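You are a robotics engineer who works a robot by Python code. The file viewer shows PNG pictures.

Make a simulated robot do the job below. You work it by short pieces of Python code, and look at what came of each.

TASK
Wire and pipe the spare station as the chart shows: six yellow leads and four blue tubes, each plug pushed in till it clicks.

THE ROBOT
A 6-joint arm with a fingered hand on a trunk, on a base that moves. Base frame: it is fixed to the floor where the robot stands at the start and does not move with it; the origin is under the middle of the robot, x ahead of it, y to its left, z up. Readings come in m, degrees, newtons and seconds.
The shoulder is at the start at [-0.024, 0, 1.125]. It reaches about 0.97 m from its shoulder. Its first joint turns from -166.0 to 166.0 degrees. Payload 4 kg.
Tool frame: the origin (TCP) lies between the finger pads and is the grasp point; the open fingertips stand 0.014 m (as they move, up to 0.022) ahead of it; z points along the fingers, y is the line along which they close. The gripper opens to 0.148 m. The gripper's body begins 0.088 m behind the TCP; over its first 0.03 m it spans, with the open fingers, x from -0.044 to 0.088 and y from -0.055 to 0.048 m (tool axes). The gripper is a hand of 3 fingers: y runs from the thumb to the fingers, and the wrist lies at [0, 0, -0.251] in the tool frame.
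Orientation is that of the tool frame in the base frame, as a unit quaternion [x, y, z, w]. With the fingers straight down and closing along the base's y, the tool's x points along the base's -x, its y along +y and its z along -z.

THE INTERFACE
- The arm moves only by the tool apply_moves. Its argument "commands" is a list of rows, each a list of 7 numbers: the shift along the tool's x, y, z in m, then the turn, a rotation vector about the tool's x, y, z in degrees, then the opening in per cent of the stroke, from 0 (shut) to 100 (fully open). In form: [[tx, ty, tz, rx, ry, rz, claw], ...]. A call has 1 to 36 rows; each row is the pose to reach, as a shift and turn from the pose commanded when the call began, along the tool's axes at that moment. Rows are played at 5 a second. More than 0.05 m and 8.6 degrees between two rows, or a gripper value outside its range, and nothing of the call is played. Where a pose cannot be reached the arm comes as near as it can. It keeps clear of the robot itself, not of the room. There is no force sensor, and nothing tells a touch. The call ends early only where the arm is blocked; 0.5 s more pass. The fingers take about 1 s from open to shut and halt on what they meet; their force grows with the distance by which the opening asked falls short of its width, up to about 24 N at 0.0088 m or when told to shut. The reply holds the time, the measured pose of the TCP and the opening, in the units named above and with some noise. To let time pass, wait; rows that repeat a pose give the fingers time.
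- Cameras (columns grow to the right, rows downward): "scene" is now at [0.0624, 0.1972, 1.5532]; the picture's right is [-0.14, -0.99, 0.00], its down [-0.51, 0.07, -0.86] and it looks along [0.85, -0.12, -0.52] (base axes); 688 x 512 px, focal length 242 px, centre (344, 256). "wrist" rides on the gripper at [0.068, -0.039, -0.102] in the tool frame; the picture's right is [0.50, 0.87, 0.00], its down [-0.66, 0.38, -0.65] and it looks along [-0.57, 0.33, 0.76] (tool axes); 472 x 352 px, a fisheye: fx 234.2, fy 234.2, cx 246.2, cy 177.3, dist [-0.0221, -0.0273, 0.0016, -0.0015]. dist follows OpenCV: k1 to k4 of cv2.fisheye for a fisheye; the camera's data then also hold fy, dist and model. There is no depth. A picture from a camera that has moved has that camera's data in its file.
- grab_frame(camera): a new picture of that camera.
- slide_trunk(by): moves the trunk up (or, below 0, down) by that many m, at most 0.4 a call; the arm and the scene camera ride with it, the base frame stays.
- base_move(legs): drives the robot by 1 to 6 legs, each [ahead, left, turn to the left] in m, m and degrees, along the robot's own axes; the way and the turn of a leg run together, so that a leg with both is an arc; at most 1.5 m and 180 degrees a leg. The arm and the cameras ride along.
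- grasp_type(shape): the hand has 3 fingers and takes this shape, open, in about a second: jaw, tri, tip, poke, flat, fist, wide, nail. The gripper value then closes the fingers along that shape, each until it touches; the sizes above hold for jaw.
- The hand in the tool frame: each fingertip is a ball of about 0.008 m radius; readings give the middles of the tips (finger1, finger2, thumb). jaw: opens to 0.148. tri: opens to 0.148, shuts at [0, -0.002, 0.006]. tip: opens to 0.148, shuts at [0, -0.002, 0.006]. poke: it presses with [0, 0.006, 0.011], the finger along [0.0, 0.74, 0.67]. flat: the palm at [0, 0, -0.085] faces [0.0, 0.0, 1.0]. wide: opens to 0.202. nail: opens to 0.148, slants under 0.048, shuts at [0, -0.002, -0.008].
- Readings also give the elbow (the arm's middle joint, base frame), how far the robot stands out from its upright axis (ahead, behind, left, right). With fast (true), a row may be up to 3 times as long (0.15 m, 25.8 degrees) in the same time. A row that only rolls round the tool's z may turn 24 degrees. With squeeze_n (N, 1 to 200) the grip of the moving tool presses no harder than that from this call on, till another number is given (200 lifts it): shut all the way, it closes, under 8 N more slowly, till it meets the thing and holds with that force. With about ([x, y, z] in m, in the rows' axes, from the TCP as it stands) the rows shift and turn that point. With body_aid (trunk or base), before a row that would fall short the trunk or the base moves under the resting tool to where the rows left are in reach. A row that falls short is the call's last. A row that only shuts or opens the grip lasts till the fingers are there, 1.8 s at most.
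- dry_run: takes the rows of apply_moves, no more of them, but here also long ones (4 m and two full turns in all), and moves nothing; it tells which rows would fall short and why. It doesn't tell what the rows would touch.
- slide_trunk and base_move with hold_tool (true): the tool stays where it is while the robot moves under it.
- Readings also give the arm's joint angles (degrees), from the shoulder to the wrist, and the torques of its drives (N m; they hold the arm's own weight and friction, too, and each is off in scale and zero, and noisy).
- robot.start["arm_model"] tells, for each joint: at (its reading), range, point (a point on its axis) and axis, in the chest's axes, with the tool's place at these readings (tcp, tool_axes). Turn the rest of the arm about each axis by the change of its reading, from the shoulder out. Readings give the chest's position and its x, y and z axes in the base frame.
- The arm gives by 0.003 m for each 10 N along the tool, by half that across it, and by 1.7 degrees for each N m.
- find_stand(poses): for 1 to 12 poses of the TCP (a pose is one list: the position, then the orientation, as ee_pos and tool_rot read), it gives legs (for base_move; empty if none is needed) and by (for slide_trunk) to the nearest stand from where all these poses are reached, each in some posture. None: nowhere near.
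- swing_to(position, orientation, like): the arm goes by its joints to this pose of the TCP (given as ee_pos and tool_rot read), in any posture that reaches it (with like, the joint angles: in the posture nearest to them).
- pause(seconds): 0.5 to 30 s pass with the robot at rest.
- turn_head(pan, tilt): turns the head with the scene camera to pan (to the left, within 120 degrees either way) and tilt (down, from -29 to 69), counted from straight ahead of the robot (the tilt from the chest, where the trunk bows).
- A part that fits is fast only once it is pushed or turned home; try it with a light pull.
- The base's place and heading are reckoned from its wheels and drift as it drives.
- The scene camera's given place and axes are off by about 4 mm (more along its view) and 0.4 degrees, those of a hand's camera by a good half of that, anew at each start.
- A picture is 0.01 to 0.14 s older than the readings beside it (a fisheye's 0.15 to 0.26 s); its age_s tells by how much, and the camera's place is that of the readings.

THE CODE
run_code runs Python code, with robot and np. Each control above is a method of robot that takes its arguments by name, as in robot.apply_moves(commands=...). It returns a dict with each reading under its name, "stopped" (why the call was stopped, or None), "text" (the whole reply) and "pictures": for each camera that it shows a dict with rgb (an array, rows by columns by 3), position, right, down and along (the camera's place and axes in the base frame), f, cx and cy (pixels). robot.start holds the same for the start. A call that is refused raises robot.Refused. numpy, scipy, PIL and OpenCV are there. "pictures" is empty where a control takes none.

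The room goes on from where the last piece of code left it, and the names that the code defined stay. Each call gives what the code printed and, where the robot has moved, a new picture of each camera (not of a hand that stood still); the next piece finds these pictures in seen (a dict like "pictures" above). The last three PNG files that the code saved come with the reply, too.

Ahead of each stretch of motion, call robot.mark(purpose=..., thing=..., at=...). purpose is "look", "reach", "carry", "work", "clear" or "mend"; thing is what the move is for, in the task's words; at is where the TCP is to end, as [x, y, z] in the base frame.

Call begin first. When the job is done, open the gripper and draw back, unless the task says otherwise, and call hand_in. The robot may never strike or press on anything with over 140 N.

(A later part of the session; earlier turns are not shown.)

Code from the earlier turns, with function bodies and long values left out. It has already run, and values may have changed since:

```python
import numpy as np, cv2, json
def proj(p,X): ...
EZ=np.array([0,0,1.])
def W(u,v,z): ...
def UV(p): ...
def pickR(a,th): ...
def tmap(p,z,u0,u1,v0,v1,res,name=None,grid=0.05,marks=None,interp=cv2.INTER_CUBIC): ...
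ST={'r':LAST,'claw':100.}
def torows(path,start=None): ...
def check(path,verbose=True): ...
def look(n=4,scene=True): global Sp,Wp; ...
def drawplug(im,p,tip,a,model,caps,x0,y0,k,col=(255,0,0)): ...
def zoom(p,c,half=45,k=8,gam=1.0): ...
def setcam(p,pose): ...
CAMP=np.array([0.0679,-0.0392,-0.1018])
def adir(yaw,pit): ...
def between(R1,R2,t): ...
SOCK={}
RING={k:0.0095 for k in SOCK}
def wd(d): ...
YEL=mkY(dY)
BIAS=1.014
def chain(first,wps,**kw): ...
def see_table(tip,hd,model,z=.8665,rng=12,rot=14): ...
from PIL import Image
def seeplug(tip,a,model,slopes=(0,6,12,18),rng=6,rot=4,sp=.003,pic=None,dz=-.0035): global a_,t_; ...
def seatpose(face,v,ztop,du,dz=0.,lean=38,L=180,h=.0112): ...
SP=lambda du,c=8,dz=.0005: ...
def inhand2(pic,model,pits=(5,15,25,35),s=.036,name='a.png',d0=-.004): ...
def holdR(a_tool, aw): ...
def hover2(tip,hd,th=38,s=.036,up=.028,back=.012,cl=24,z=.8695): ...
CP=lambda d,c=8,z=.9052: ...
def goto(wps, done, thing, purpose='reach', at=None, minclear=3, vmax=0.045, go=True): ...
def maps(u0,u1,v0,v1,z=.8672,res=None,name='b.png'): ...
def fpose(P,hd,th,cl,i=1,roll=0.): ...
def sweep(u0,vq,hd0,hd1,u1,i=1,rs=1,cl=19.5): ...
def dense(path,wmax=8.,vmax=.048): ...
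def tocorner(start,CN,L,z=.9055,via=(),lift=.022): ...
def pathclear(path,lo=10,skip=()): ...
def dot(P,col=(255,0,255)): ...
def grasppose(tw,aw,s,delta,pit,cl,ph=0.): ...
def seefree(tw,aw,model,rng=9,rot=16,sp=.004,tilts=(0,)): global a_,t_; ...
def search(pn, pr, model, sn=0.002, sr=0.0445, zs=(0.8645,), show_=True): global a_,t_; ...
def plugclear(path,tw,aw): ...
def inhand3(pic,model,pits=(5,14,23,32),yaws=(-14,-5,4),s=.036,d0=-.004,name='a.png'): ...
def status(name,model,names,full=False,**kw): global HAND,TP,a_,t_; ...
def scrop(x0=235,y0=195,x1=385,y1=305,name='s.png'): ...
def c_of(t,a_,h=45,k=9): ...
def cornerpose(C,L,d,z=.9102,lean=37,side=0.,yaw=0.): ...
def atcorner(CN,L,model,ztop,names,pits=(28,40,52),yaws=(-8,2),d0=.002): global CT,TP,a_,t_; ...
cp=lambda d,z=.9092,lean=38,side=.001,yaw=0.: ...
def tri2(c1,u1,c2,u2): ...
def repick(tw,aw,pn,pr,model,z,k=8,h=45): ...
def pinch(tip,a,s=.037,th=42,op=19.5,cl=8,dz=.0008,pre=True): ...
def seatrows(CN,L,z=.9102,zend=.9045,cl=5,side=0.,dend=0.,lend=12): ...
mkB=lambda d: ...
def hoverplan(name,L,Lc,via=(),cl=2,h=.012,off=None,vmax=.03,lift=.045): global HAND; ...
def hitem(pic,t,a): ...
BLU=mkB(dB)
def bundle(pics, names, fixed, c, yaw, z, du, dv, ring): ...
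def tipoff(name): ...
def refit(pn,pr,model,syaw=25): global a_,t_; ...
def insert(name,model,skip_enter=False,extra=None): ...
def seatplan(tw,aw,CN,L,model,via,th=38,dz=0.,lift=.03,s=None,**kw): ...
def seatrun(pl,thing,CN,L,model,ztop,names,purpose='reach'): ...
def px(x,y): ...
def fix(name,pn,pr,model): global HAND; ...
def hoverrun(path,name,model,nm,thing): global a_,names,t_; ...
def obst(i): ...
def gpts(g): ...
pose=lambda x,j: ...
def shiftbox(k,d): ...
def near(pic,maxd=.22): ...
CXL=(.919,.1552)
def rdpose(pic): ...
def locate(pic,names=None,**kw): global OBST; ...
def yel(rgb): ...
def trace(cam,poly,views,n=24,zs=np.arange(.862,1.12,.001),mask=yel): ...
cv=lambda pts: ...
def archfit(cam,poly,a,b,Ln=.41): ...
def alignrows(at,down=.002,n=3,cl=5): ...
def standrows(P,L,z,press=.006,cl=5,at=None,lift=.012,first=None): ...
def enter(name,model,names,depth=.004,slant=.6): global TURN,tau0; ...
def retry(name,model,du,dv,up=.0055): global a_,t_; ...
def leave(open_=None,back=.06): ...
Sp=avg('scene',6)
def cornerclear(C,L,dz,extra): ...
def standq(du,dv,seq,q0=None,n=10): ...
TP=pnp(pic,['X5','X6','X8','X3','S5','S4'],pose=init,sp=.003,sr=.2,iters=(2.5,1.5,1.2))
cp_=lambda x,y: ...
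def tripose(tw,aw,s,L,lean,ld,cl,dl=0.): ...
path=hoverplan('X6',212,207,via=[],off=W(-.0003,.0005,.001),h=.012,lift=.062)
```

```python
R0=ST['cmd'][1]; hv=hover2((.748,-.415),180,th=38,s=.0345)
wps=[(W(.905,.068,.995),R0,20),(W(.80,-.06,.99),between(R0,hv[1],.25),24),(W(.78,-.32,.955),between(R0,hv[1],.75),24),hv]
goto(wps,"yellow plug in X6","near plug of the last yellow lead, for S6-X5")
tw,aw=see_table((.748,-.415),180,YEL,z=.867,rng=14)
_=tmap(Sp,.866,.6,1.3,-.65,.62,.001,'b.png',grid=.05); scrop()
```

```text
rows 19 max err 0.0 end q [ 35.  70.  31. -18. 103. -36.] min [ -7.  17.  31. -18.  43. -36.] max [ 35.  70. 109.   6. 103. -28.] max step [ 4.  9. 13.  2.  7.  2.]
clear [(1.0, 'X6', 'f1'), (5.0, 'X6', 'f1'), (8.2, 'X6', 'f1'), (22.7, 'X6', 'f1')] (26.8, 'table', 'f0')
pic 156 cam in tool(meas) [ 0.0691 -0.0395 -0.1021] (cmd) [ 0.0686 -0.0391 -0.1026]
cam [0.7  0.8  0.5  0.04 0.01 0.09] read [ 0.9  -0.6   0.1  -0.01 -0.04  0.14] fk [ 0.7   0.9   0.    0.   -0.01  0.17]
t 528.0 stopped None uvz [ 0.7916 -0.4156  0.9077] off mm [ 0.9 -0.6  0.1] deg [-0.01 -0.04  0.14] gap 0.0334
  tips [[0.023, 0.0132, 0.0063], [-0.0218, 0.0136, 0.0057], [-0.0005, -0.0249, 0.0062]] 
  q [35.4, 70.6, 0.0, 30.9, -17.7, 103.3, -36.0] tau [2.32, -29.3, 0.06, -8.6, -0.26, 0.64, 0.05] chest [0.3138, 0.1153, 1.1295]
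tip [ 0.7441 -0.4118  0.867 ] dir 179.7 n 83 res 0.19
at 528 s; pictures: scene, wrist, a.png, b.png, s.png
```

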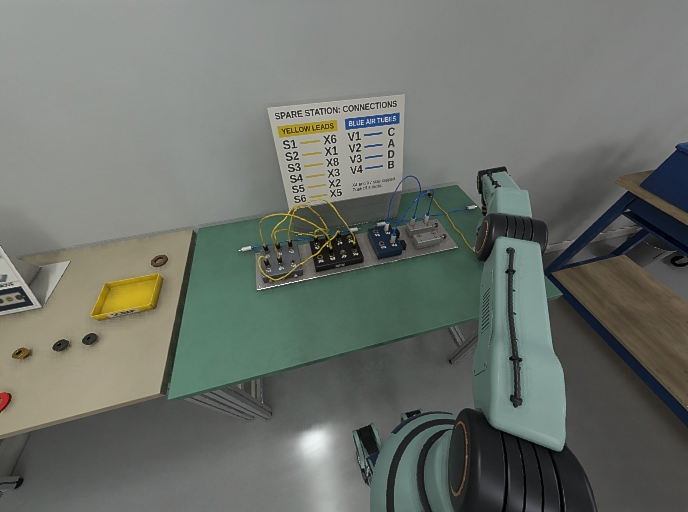

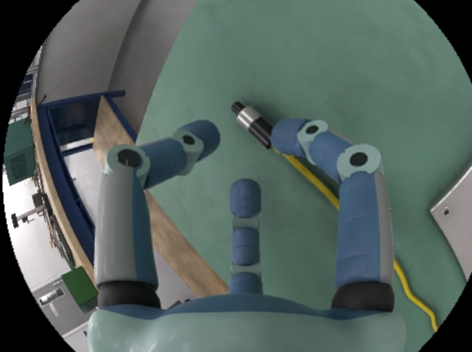

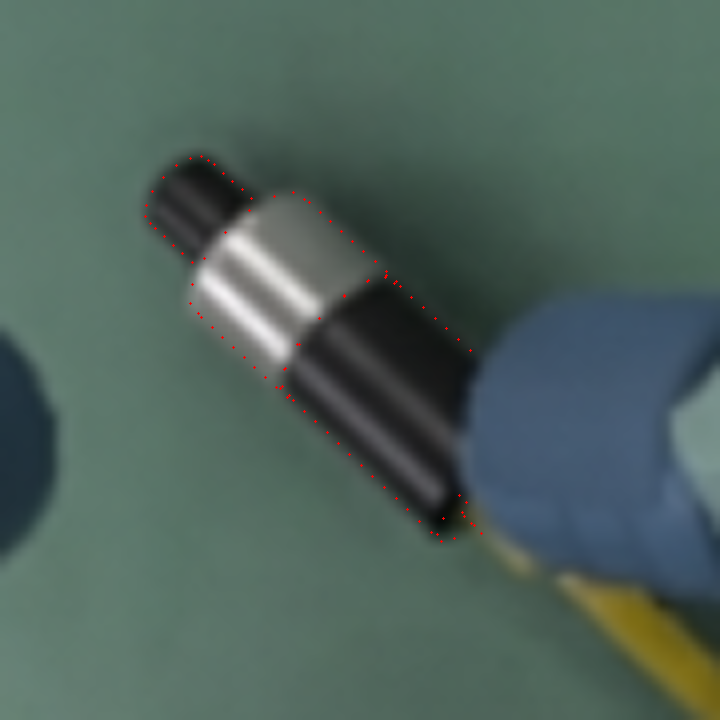

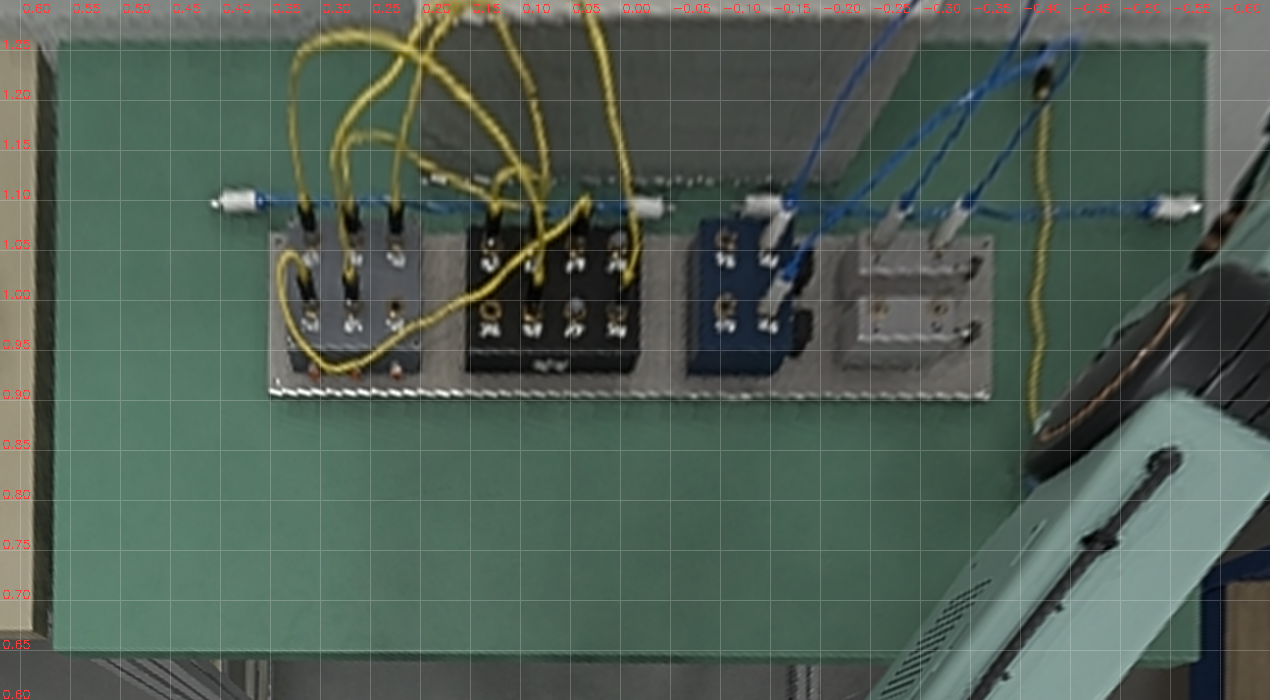

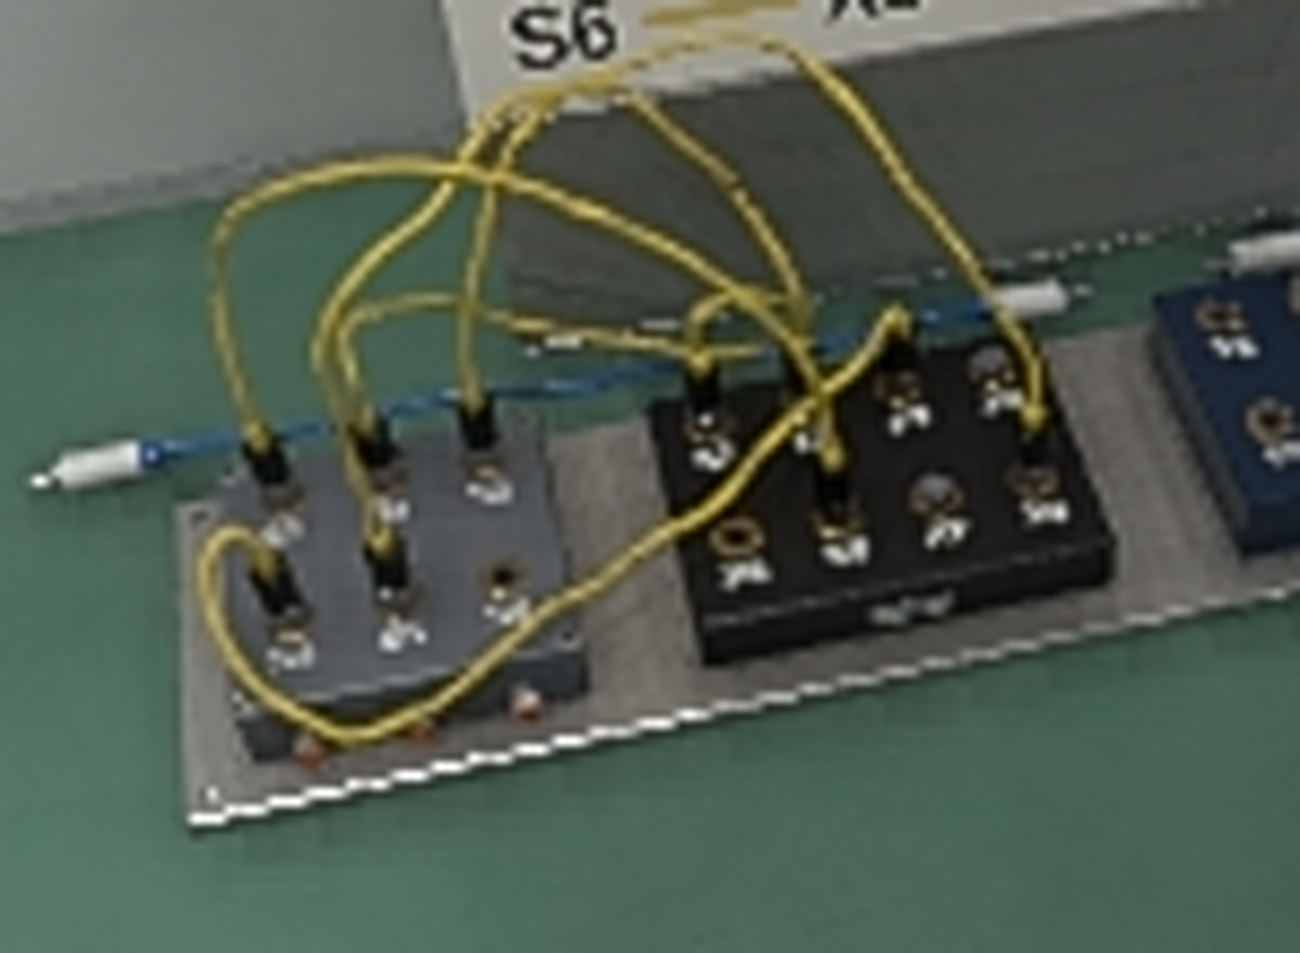

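```python
def seatplan2(tw,aw,CN,L,model,via,th=38,dz=0.,lift=.03,s=None,vmax=.04,**kw):
    # via: (u,v,z,heading,k): hand as at the pinch but with this heading, k of the way to the corner pose
    blue=model is BLU; s=s or (.038 if blue else .0365)
    down,grip=pinch(tw,aw,s=s,th=th); pre,touch,slip=seatrows(CN,L,z=.9102+(.0012 if blue else 0)+dz,zend=.9045+(.001 if blue else 0)+dz,**kw)
    pz,Rz,c=grip; Rs=pre[0][1]
    wps=[(pz+EZ*lift,Rz,8)]+[(W(*v[:3]),between(pickR(wd(v[3]),th),Rs,v[4]),8) for v in via]+[(pre[0][0]+EZ*.016+wd(L)*.012,between(pickR(wd(L),th),Rs,.93),8)]+pre
    carry=chain([grip],wps,vmax=vmax,wmax=8,smooth=.02)+touch
    qs,es=check(down+carry+slip); cs=pathclear(down+carry+slip,lo=10.5); n=len(down)
    print('down',cs[:n+1]); print('carry',min(cs[n+2:-len(slip)-3])); print('slip',cs[-len(slip):])
    assert es.max()<.002
    return down,carry,slip
def tract(path,end,Lc):
    e=np.array(end,float); out=[]
    H=np.array([UV(p)[:2] for p,R,c in path]); H=np.vstack([np.linspace(H[i],H[i+1],6)[:-1] for i in range(len(H)-1)])
    for h in H:
        d=np.linalg.norm(h-e)
        if d>Lc: e=h+(e-h)*Lc/d
        out.append(np.r_[h,e])
    return np.array(out)
pl=seatplan2(tw,aw,CXL,135,YEL,via=[(.61,-.41,.905,178,0),(.615,-.22,.905,155,0),(.68,-.04,.905,135,0),(.80,.12,.92,130,.4)],dz=-.0028,s=.0345,lift=.022,vmax=.045)
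print(np.round(tract(pl[1],(1.18,-.425),.405)[::10],3))
```

```text
rows 41 max err 0.0 end q [-22.  36.  93. -21.  41.  82.] min [-36.  23.  36. -69.  35. -35.] max [ 45.  69. 117.  21. 100. 135.] max step [ 7.  7. 14. 15.  7. 16.]
down [(21.0, 'table', 'f1'), (11.0, 'table', 'f0'), (5.1, 'table', 'f0'), (1.6, 'table', 'f0'), (-1.0, 'table', 'f0'), (0.2, 'table', 'f0')]
carry (14.9, 'S', 'f0')
slip [(7.4, 'X', 'f0'), (5.6, 'X', 'f0'), (3.5, 'X', 'f0'), (1.8, 'X', 'f0'), (1.5, 'X', 'f0'), (1.1, 'X', 'f0'), (0.8, 'X', 'f0'), (0.4, 'X', 'f0')]
[[ 0.775 -0.412  1.18  -0.425]
 [ 0.737 -0.411  1.142 -0.424]
 [ 0.647 -0.41   1.052 -0.421]
 [ 0.612 -0.351  1.011 -0.419]
 [ 0.614 -0.262  0.99  -0.412]
 [ 0.631 -0.174  0.967 -0.401]
 [ 0.662 -0.09   0.944 -0.38 ]
 [ 0.702 -0.011  0.921 -0.351]
 [ 0.756  0.061  0.904 -0.316]
 [ 0.806  0.125  0.891 -0.271]
 [ 0.839  0.15   0.888 -0.252]
 [ 0.872  0.175  0.886 -0.23 ]
 [ 0.894  0.18   0.886 -0.221]
 [ 0.905  0.169  0.886 -0.221]]
at 528 s; pictures: none, as the robot has not moved
```

```python
pl=seatplan2(tw,aw,CXL,135,YEL,via=[(.535,-.40,.905,176,0),(.545,-.225,.905,158,0),(.65,-.035,.905,135,0),(.80,.12,.92,130,.4)],dz=-.0028,s=.0345,lift=.022,vmax=.045)
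print(np.round(tract(pl[1],(1.18,-.425),.405)[::10],3))
d=robot.dry_run(commands=torows(pl[1][2:26:2])); print(d['text'])
```

```text
rows 44 max err 0.0 end q [-22.  36.  93. -21.  41.  82.] min [-36.  23.  36. -69.  34. -35.] max [ 50.  69. 121.  22. 100. 135.] max step [ 7.  7. 13. 15.  7. 16.]
down [(21.0, 'table', 'f1'), (11.0, 'table', 'f0'), (5.1, 'table', 'f0'), (1.6, 'table', 'f0'), (-1.0, 'table', 'f0'), (0.2, 'table', 'f0')]
carry (14.8, 'S', 'f0')
slip [(7.4, 'X', 'f0'), (5.6, 'X', 'f0'), (3.5, 'X', 'f0'), (1.8, 'X', 'f0'), (1.5, 'X', 'f0'), (1.1, 'X', 'f0'), (0.8, 'X', 'f0'), (0.4, 'X', 'f0')]
[[ 0.775 -0.412  1.18  -0.425]
 [ 0.739 -0.41   1.143 -0.424]
 [ 0.652 -0.406  1.056 -0.421]
 [ 0.564 -0.401  0.969 -0.417]
 [ 0.539 -0.336  0.936 -0.415]
 [ 0.544 -0.249  0.916 -0.408]
 [ 0.576 -0.169  0.907 -0.403]
 [ 0.618 -0.093  0.893 -0.39 ]
 [ 0.665 -0.02   0.875 -0.366]
 [ 0.725  0.043  0.863 -0.338]
 [ 0.785  0.105  0.852 -0.295]
 [ 0.825  0.139  0.849 -0.265]
 [ 0.857  0.163  0.848 -0.242]
 [ 0.886  0.184  0.85  -0.219]
 [ 0.902  0.172  0.85  -0.219]]
every row is in reach
fingertips at the last pose, as now bent (base frame): [[0.771, 0.462, 0.924], [0.752, 0.422, 0.924], [0.729, 0.458, 0.91]]
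at 528 s; pictures: scene, wrist
```

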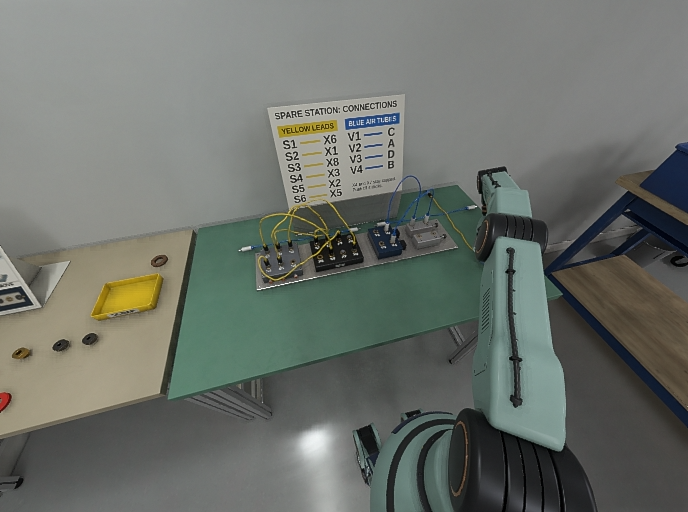

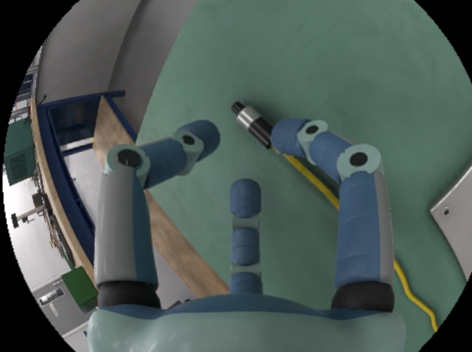

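```python
seatrun(pl,"near plug of the yellow lead for S6-X5",CXL,135,YEL,.897,None)
```

```text
pic 157 cam in tool(meas) [ 0.0693 -0.0401 -0.0996] (cmd) [ 0.0692 -0.0416 -0.1023]
cam [-0.7   2.6   0.1  -0.05 -0.03  0.01] read [-1.3   1.2   2.5  -0.08 -0.11  0.01] fk [ 0.1   1.8   1.2  -0.04 -0.06 -0.04]
529.4 [[0.0174, 0.0096, 0.0053], [-0.0161, 0.0086, 0.0044], [0.0, -0.02, 0.0065]] [2.43, -27.62, -0.17, -8.09, -0.11, 0.47, 0.09]
536.7 [[0.0124, 0.0044, 0.0046], [-0.0128, 0.0038, 0.0054], [0.0005, -0.0116, 0.004]] [1.08, -22.24, -0.02, -7.49, -0.72, 1.18, 0.1]
538.7 [[0.0121, 0.0062, 0.0049], [-0.0122, 0.0063, 0.0045], [-0.0002, -0.017, 0.0059]] [0.98, -22.75, -0.1, -8.71, -0.48, -0.05, 0.15]
t 539.2 stopped None uvz [0.9119 0.1622 0.9068] off mm [-1.3  1.2  2.5] deg [-0.08 -0.11  0.01] gap 0.018
  tips [[0.0121, 0.0062, 0.0049], [-0.0122, 0.0063, 0.0045], [-0.0002, -0.017, 0.0059]] 
  q [-21.7, 35.9, 0.0, 93.2, -21.4, 40.9, 82.2] tau [0.99, -22.52, 0.04, -8.22, -0.43, -0.13, 0.04] chest [0.3135, 0.1154, 1.1295]
[5.52, 5.5, 4.48, 4.4, 4.38]
in hand: tip [ 2.5 -9.9 30.9] yaw,pitch [ 6.3 13.9] pinch s 29.5 side -0.6 delta -9.3 n 86 res 0.20
pnp: true-cmd mm [ 3.7   0.39 -5.21] deg [-0.    0.02 -0.08] dr -0.53 {'S3': (12, 0.33), 'S6': (36, 0.15)}
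tip [0.9163 0.1643 0.8651] dir [ 0.05  0.1  -0.99] apex at s 32.5, axis out 7.3 side -1.0 nut side -3.4 out 8.0
at 539 s; pictures: scene, wrist, a.png, b.png
```

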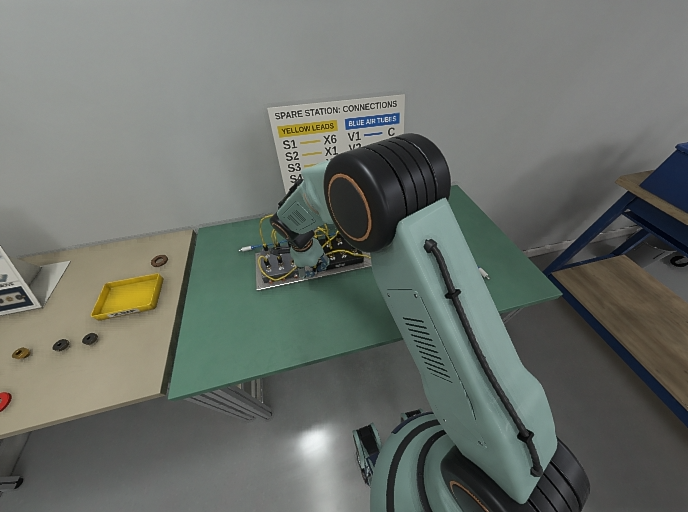

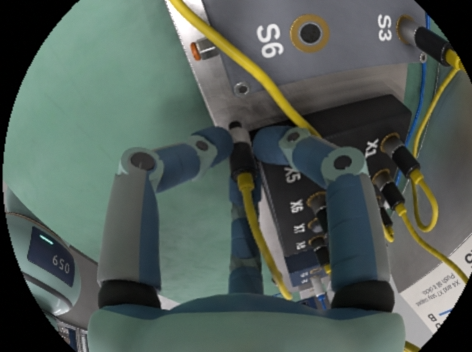

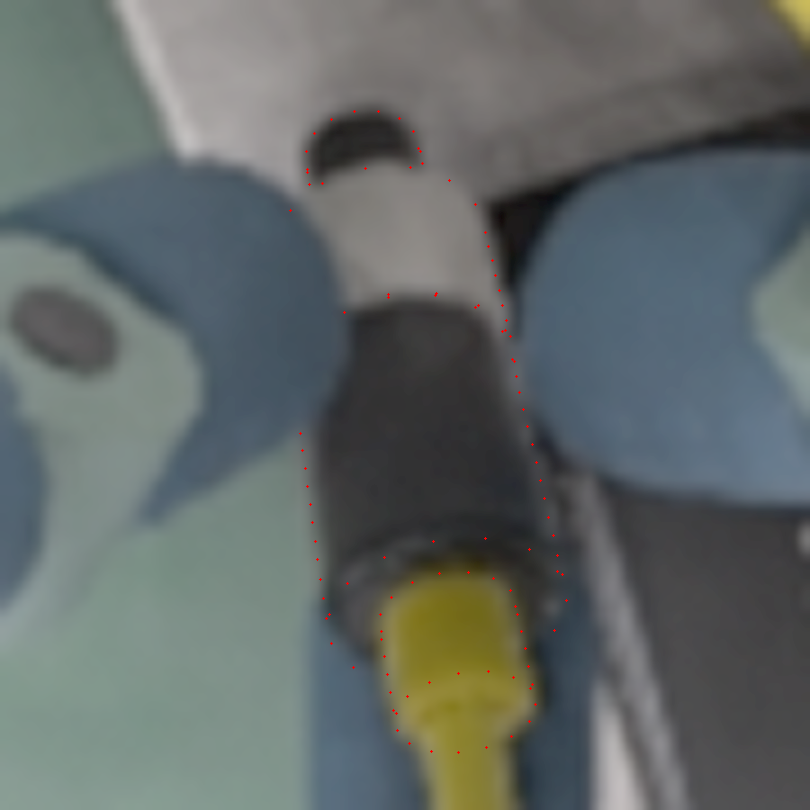

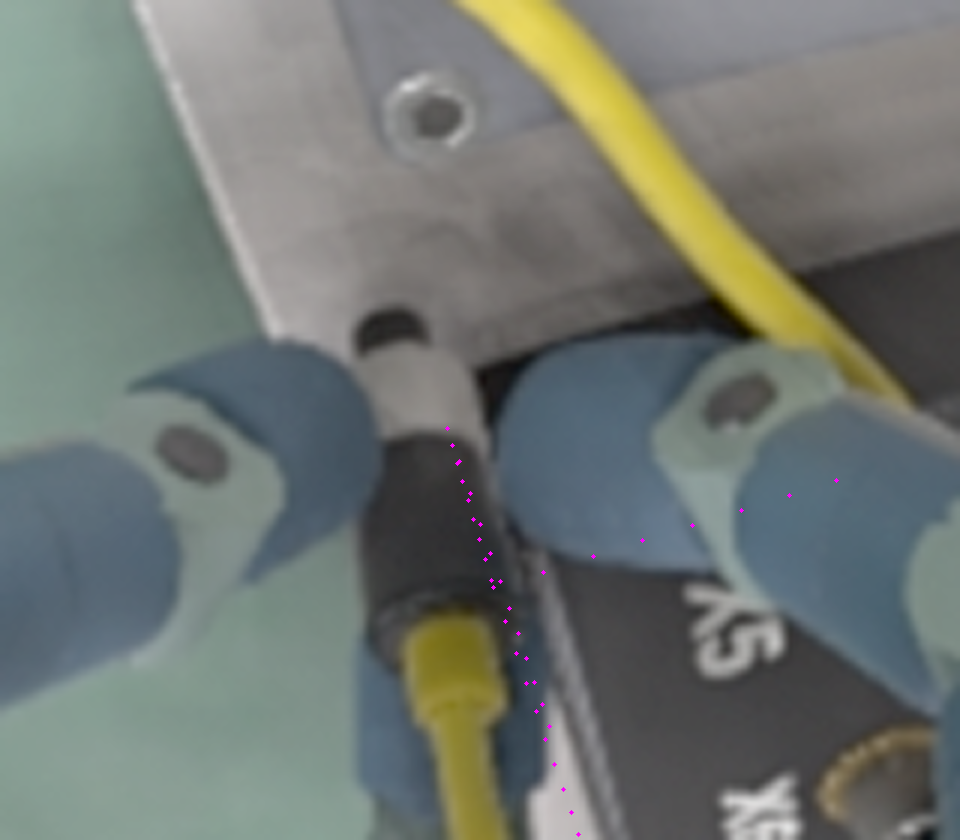

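```python
scrop(400,170,570,330); _=tmap(Sp,.866,.6,1.3,-.65,.62,.001,'b.png',grid=.05)
im=np.clip(Wp['rgb'],0,255)[220:330,230:350]; Image.fromarray(cv2.resize((255*(im/255.)**.7).astype(np.uint8),None,fx=8,fy=8,interpolation=cv2.INTER_CUBIC)).save('a.png')
```

```text
at 539 s; pictures: s.png, b.png, a.png
```

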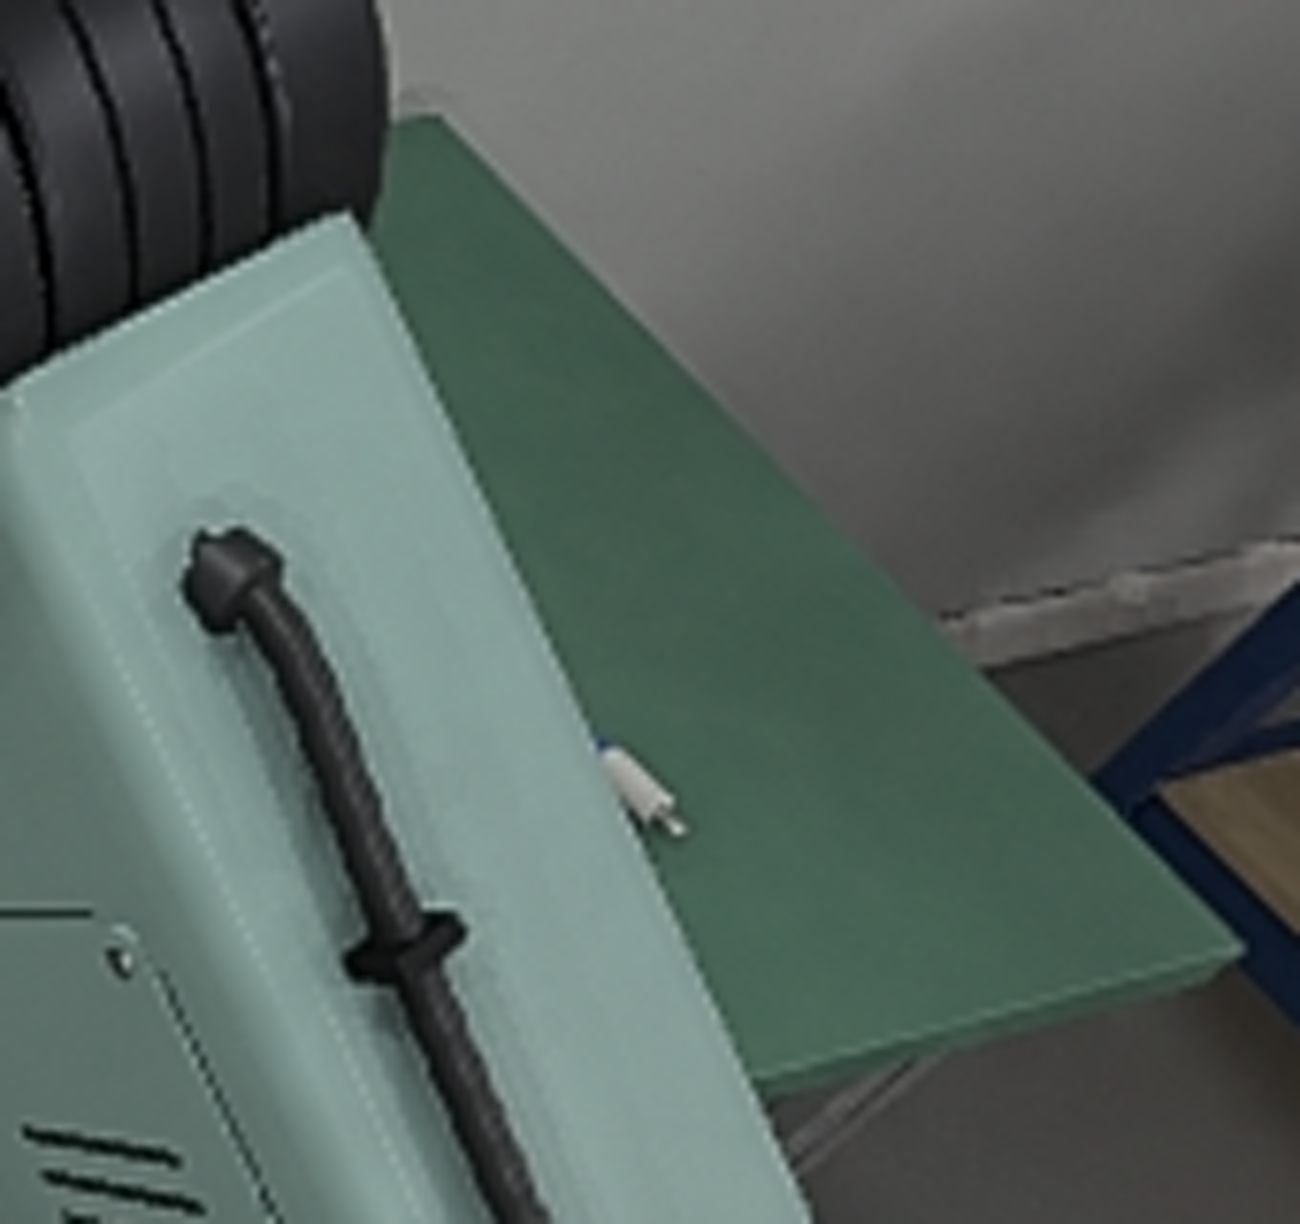

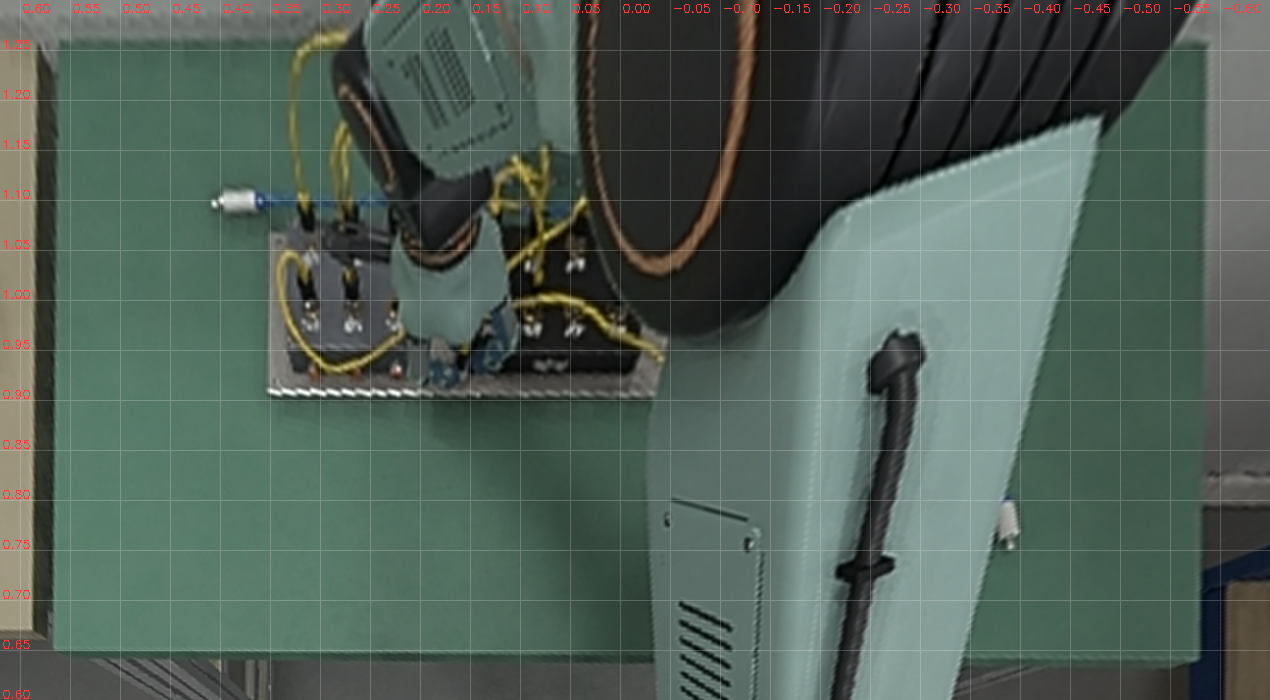

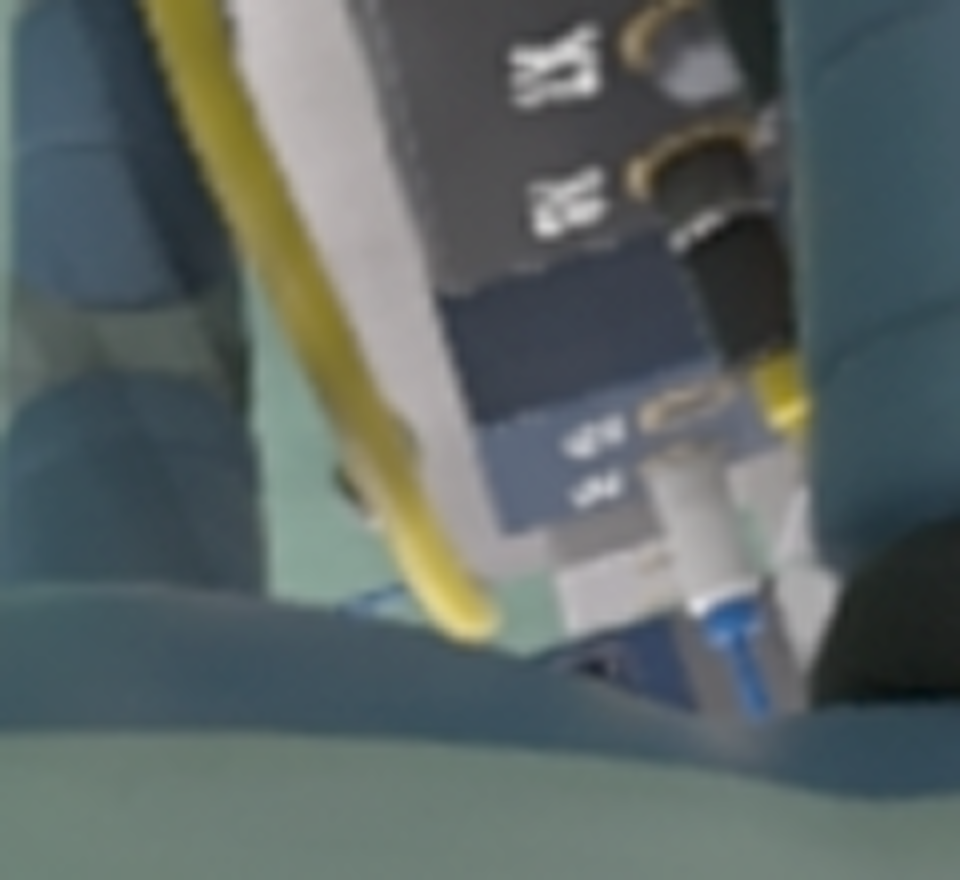

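```python
path=hoverplan('S6',150,135,via=[(.918,.195,.972,.5)],off=W(.0015,.002,.001),h=.012,lift=.05)
hoverrun(path,'S6',YEL,None,"plug of the last yellow lead to S6")
```

```text
rows 9 max err 0.0 end q [-26.  43.  72. -18.  58.  66.] min [-26.  32.  72. -21.  41.  65.] max [-22.  43.  94. -18.  59.  82.] max step [2. 4. 7. 1. 5. 5.]
clear (19.3, 'S5', 'f0') hover (19.3, 'S5', 'f0') seated [(5.4, 'S', 'f2'), (15.2, 'S5', 'f0'), (15.4, 'S2', 'f0'), (23.3, 'S3', 'f0')]
nose [[0.914, 0.164, 0.885], [0.916, 0.181, 0.93], [0.949, 0.216, 0.932], [0.958, 0.223, 0.913]]
pic 158 cam in tool(meas) [ 0.071  -0.0386 -0.1022] (cmd) [ 0.0706 -0.0386 -0.1032]
cam [ 1.3   2.3   1.2   0.03  0.17 -0.14] read [-0.8  -0.3   1.1  -0.03  0.06 -0.23] fk [ 0.6   2.1   0.8  -0.05  0.12 -0.05]
t 541.9 stopped None uvz [0.9566 0.223  0.9479] off mm [-0.8 -0.3  1.1] deg [-0.03  0.06 -0.23] gap 0.0159
  tips [[0.0102, 0.0051, 0.0047], [-0.01, 0.0075, 0.0035], [-0.0003, -0.0141, 0.0046]] 
  q [-26.1, 42.8, 0.0, 71.5, -17.9, 58.4, 65.6] tau [-1.93, -25.57, -0.2, -9.49, -0.08, -0.08, 0.01] chest [0.3138, 0.1153, 1.1295]
pnp: true-cmd mm [ 2.2   2.22 -0.2 ] deg [-0.08  0.26  0.04] dr 0.22 {'S1': (12, 0.28), 'S2': (21, 0.36), 'S3': (20, 0.24), 'S5': (17, 0.13), 'S6': (17, 0.51)}
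[5.22, 5.21, 4.61, 4.55, 4.51]
in hand: tip [ 0.5 -6.4 31.8] yaw,pitch [2.7 9.4] pinch s 29.4 side -0.1 delta -8.0 n 67 res 0.19
tip-socket mm [-1.3  -2.22 10.33] dir [-0.003 -0.05  -0.999]
at 543 s; pictures: scene, wrist, a.png, b.png
```

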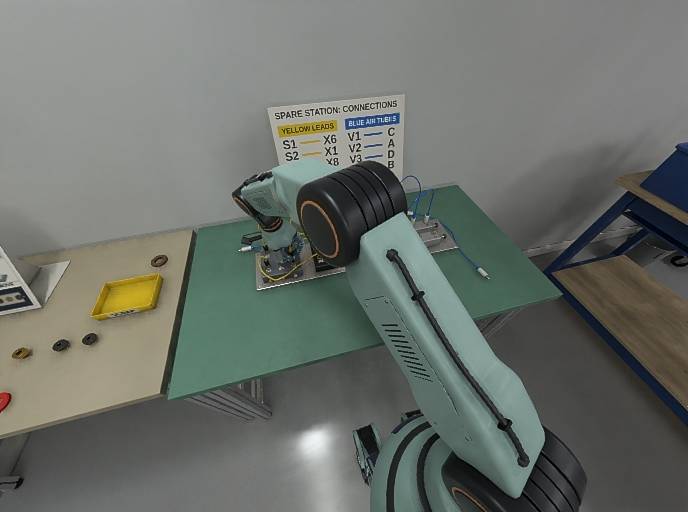

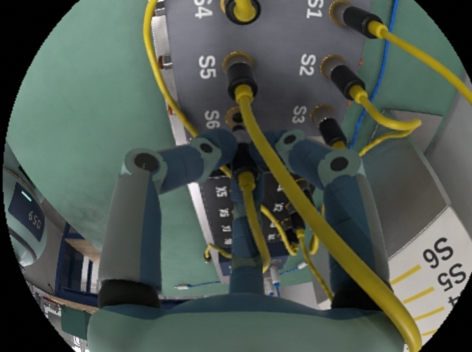

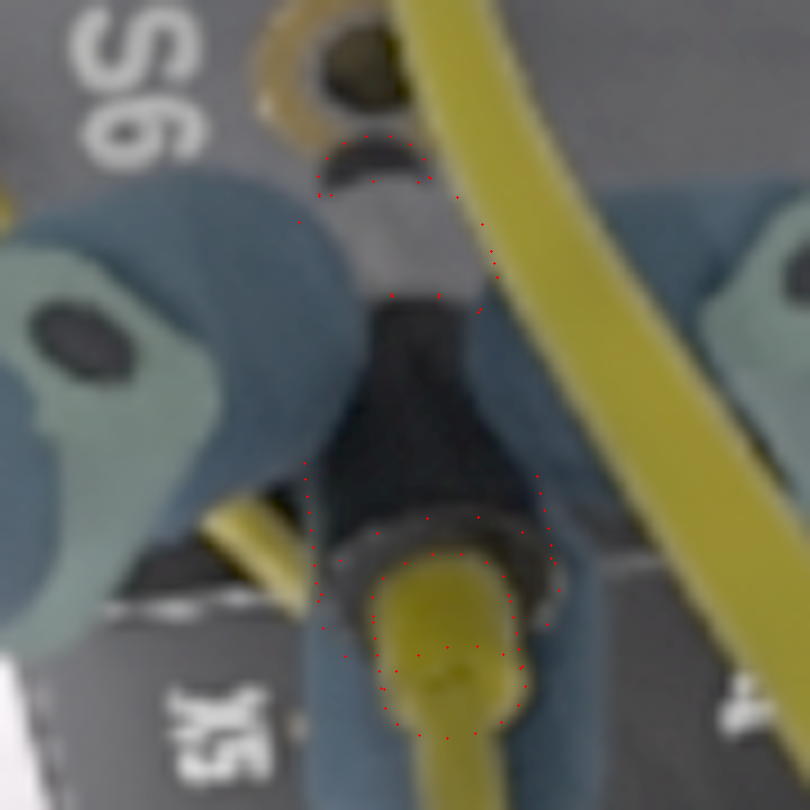

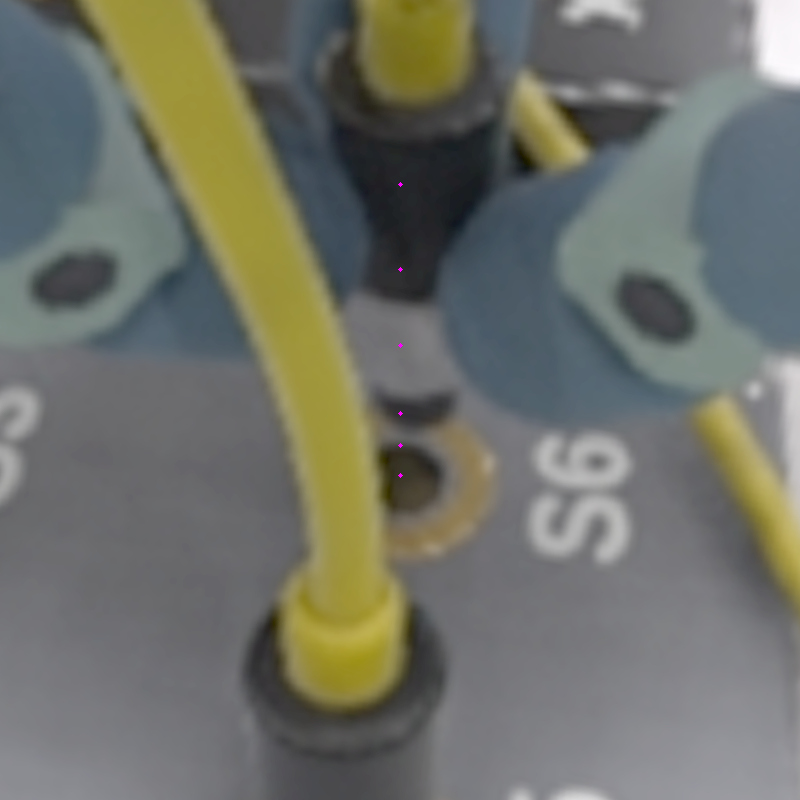

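```python
insert('S6',YEL)
```

```text
pic 159 cam in tool(meas) [ 0.0691 -0.0399 -0.1029] (cmd) [ 0.069  -0.0385 -0.105 ]
cam [ 0.7   1.5   2.8   0.3  -0.08 -0.09] read [ 0.8  -0.2   2.    0.22 -0.21 -0.23] fk [ 0.6   1.1   2.8   0.16 -0.06 -0.16]
t 544.5 stopped None uvz [0.9594 0.2236 0.9346] off mm [ 0.8 -0.2  2. ] deg [ 0.22 -0.21 -0.23] gap 0.016
  tips [[0.0094, 0.0053, 0.0029], [-0.01, 0.0075, 0.0035], [-0.0003, -0.0141, 0.0046]] 
  q [-24.9, 42.6, 0.0, 73.7, -15.3, 54.2, 64.0] tau [-1.08, -23.04, -0.21, -7.96, -0.05, 0.11, 0.05] chest [0.3137, 0.1152, 1.1295]
pnp: true-cmd mm [1.39 2.24 2.42] deg [ 0.29  0.01 -0.  ] dr 0.22 {'S1': (20, 0.1), 'S2': (20, 0.21), 'S3': (21, 0.19), 'S5': (19, 0.43), 'S6': (6, 0.77), 'X5': (5, 0.08)}
in hand: tip [-0.2 -7.9 31.2] yaw,pitch [ 2.  11.2] pinch s 30.2 side 0.1 delta -8.7 n 51 res 0.26
tip-socket mm [-2.43  0.45 -1.  ] dir [-0.028  0.012 -1.   ]
F 3.9
==> not centred
at 545 s; pictures: scene, wrist, a.png, b.png
```

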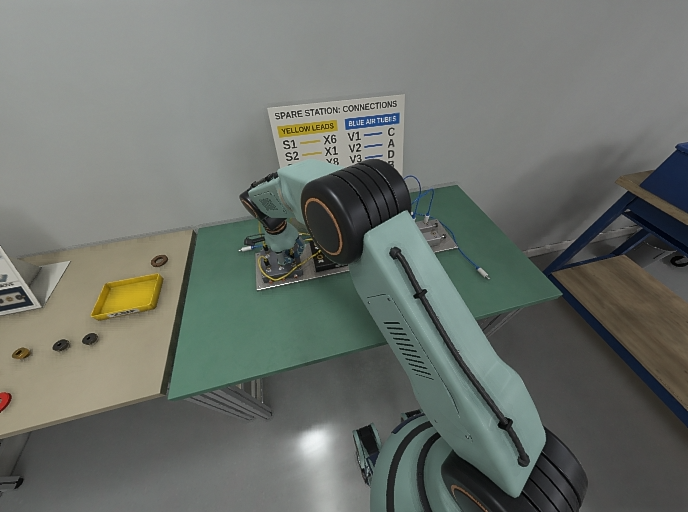

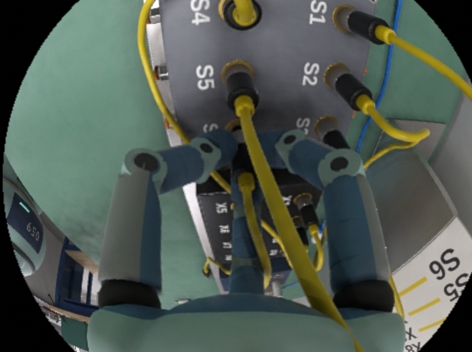

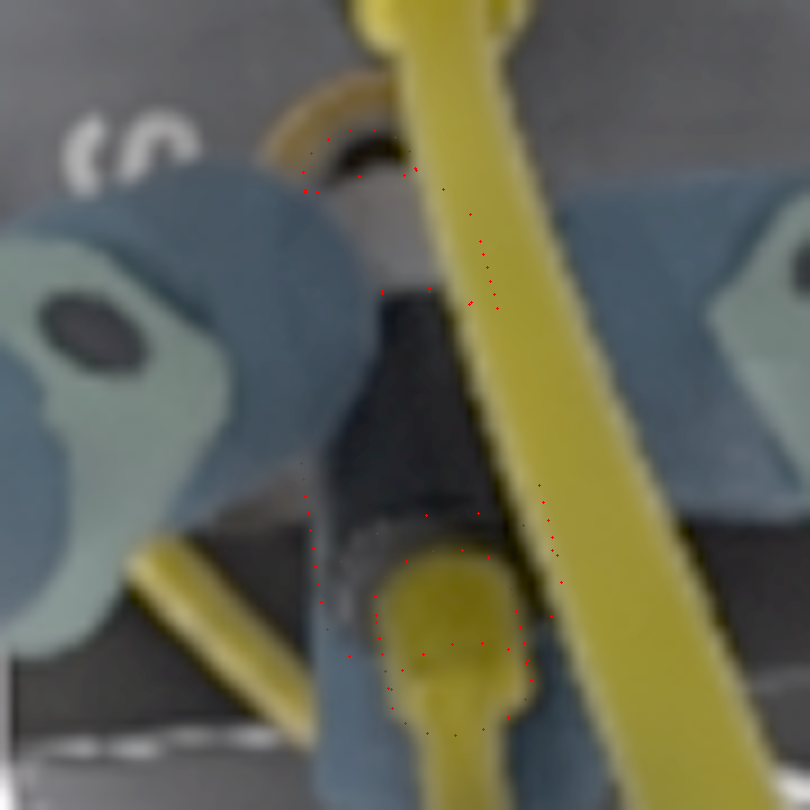

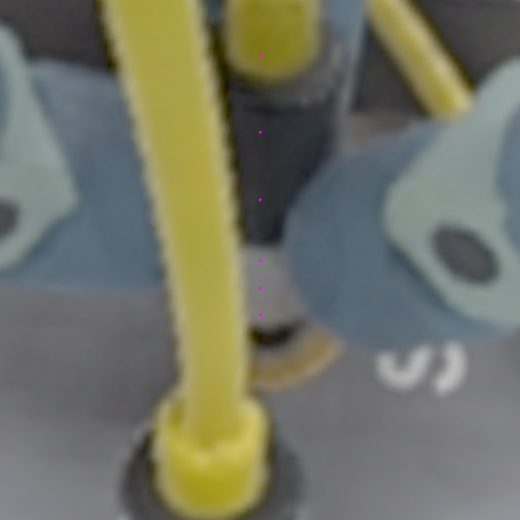

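```python
t_=np.array([.0005,-.0064,.0315]); a_=adir(np.radians(2.7),np.radians(9.4)); HAND=dict(tip=CAMP+(t_-CAMP)*BIAS,a=a_); print(tipoff('S6'))
Wt=setcam(Wp,TP); im,xa,ya=zoom(Wt,proj(Wt,SOCK['S6']+EZ*.004),18,22,.55)
for r_,col in((.0045,(0,255,0)),(RING['S6'],(255,0,255))):
    for an in np.radians(np.arange(0,360,12)):
        q=proj(Wt,SOCK['S6']+r_*W(np.cos(an),np.sin(an),0)); cv2.circle(im,(int((q[0]-xa+.5)*22),int((q[1]-ya+.5)*22)),2,col,-1)
drawplug(im,Wt,TP[0]+TP[1]@t_,TP[1]@a_,YEL,[],xa,ya,22); Image.fromarray(im).save('a.png')
```

```text
[-0.69931848  0.22745823 -1.08172645]
at 545 s; pictures: a.png
```

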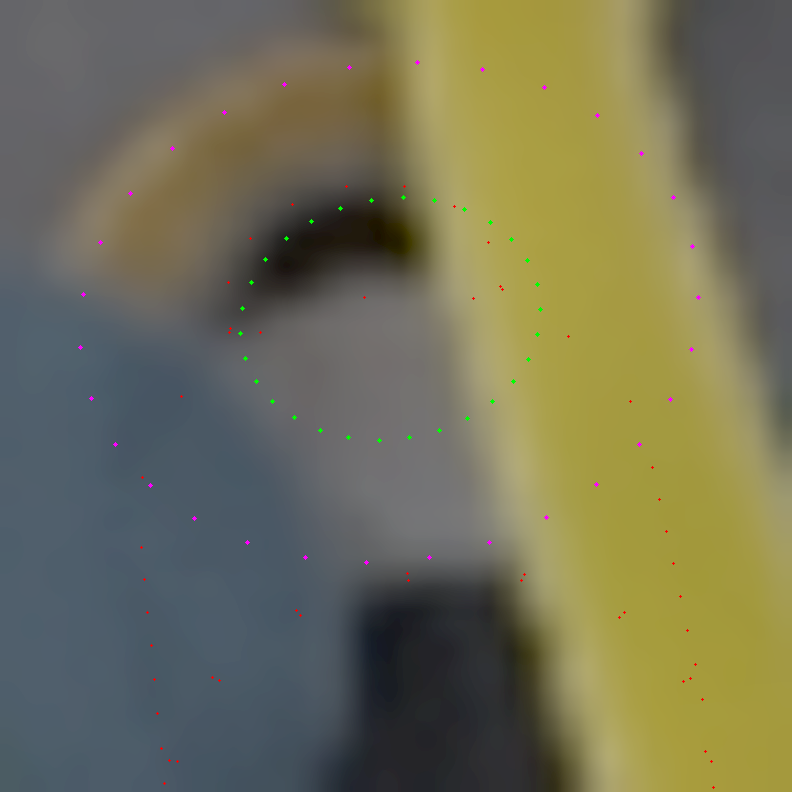

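```python
insert('S6',YEL,skip_enter=True)
```

```text
pic 160 cam in tool(meas) [ 0.068  -0.0394 -0.101 ] (cmd) [ 0.0687 -0.0387 -0.1115]
cam [-0.2   2.    9.1   0.3  -0.31 -0.2 ] read [ 0.1   1.9  10.1   0.25 -0.31 -0.06] fk [-1.1   2.    9.9   0.28 -0.36 -0.11]
t 549.6 stopped None uvz [0.9587 0.2257 0.9259] off mm [ 0.1  1.9 10.1] deg [ 0.25 -0.31 -0.06] gap 0.0165
  tips [[0.0104, 0.0064, 0.0031], [-0.0098, 0.0079, 0.0043], [-0.0003, -0.0136, 0.0037]] 
  q [-25.0, 43.5, 0.0, 73.9, -15.6, 52.9, 64.5] tau [-0.67, -13.0, 0.26, -1.05, 0.27, 0.53, 0.03] chest [0.3117, 0.1132, 1.1298]
pnp: true-cmd mm [1.22 3.29 9.33] deg [ 0.24 -0.22 -0.17] dr 0.10 {'S1': (21, 0.22), 'S2': (20, 0.26), 'S3': (19, 0.43), 'S4': (6, 0.26), 'S5': (18, 0.41), 'S6': (1, 0.3)}
in hand: tip [ 2.8 -3.2 30.4] yaw,pitch [5.5 6.2] pinch s 27.8 side 0.4 delta -7.3 n 47 res 0.23
tip-socket mm [ 3.09  1.69 -9.45] dir [ 0.081  0.019 -0.997]
F 19.2
pic 161 cam in tool(meas) [ 0.0669 -0.0395 -0.1037] (cmd) [ 0.0692 -0.0398 -0.1   ]
cam [ 0.1   1.5  -2.3   0.21  0.08 -0.12] read [ 1.1   1.6  -3.8  -0.01  0.08 -0.1 ] fk [ 0.2   1.3  -2.5   0.18  0.13 -0.19]
t 551.1 stopped None uvz [0.9596 0.2254 0.9269] off mm [ 1.1  1.6 -3.8] deg [-0.01  0.08 -0.1 ] gap 0.0158
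  tips [[0.0105, 0.0051, 0.0029], [-0.0102, 0.0069, 0.0036], [-0.0008, -0.0144, 0.0051]] 
  q [-24.8, 43.1, 0.0, 74.0, -15.3, 53.5, 64.1] tau [-0.92, -33.07, -0.02, -13.81, -0.68, -0.03, 0.03] chest [0.3138, 0.1162, 1.1301]
pnp: true-cmd mm [ 1.21  2.64 -2.38] deg [ 0.15  0.06 -0.24] dr 0.07 {'S1': (19, 0.13), 'S2': (20, 0.2), 'S3': (20, 0.19), 'S5': (19, 0.31), 'S6': (1, 0.53)}
F -11.5
==> pulled: hand rose 3.2 mm
at 551 s; pictures: scene, wrist, a.png, b.png
```

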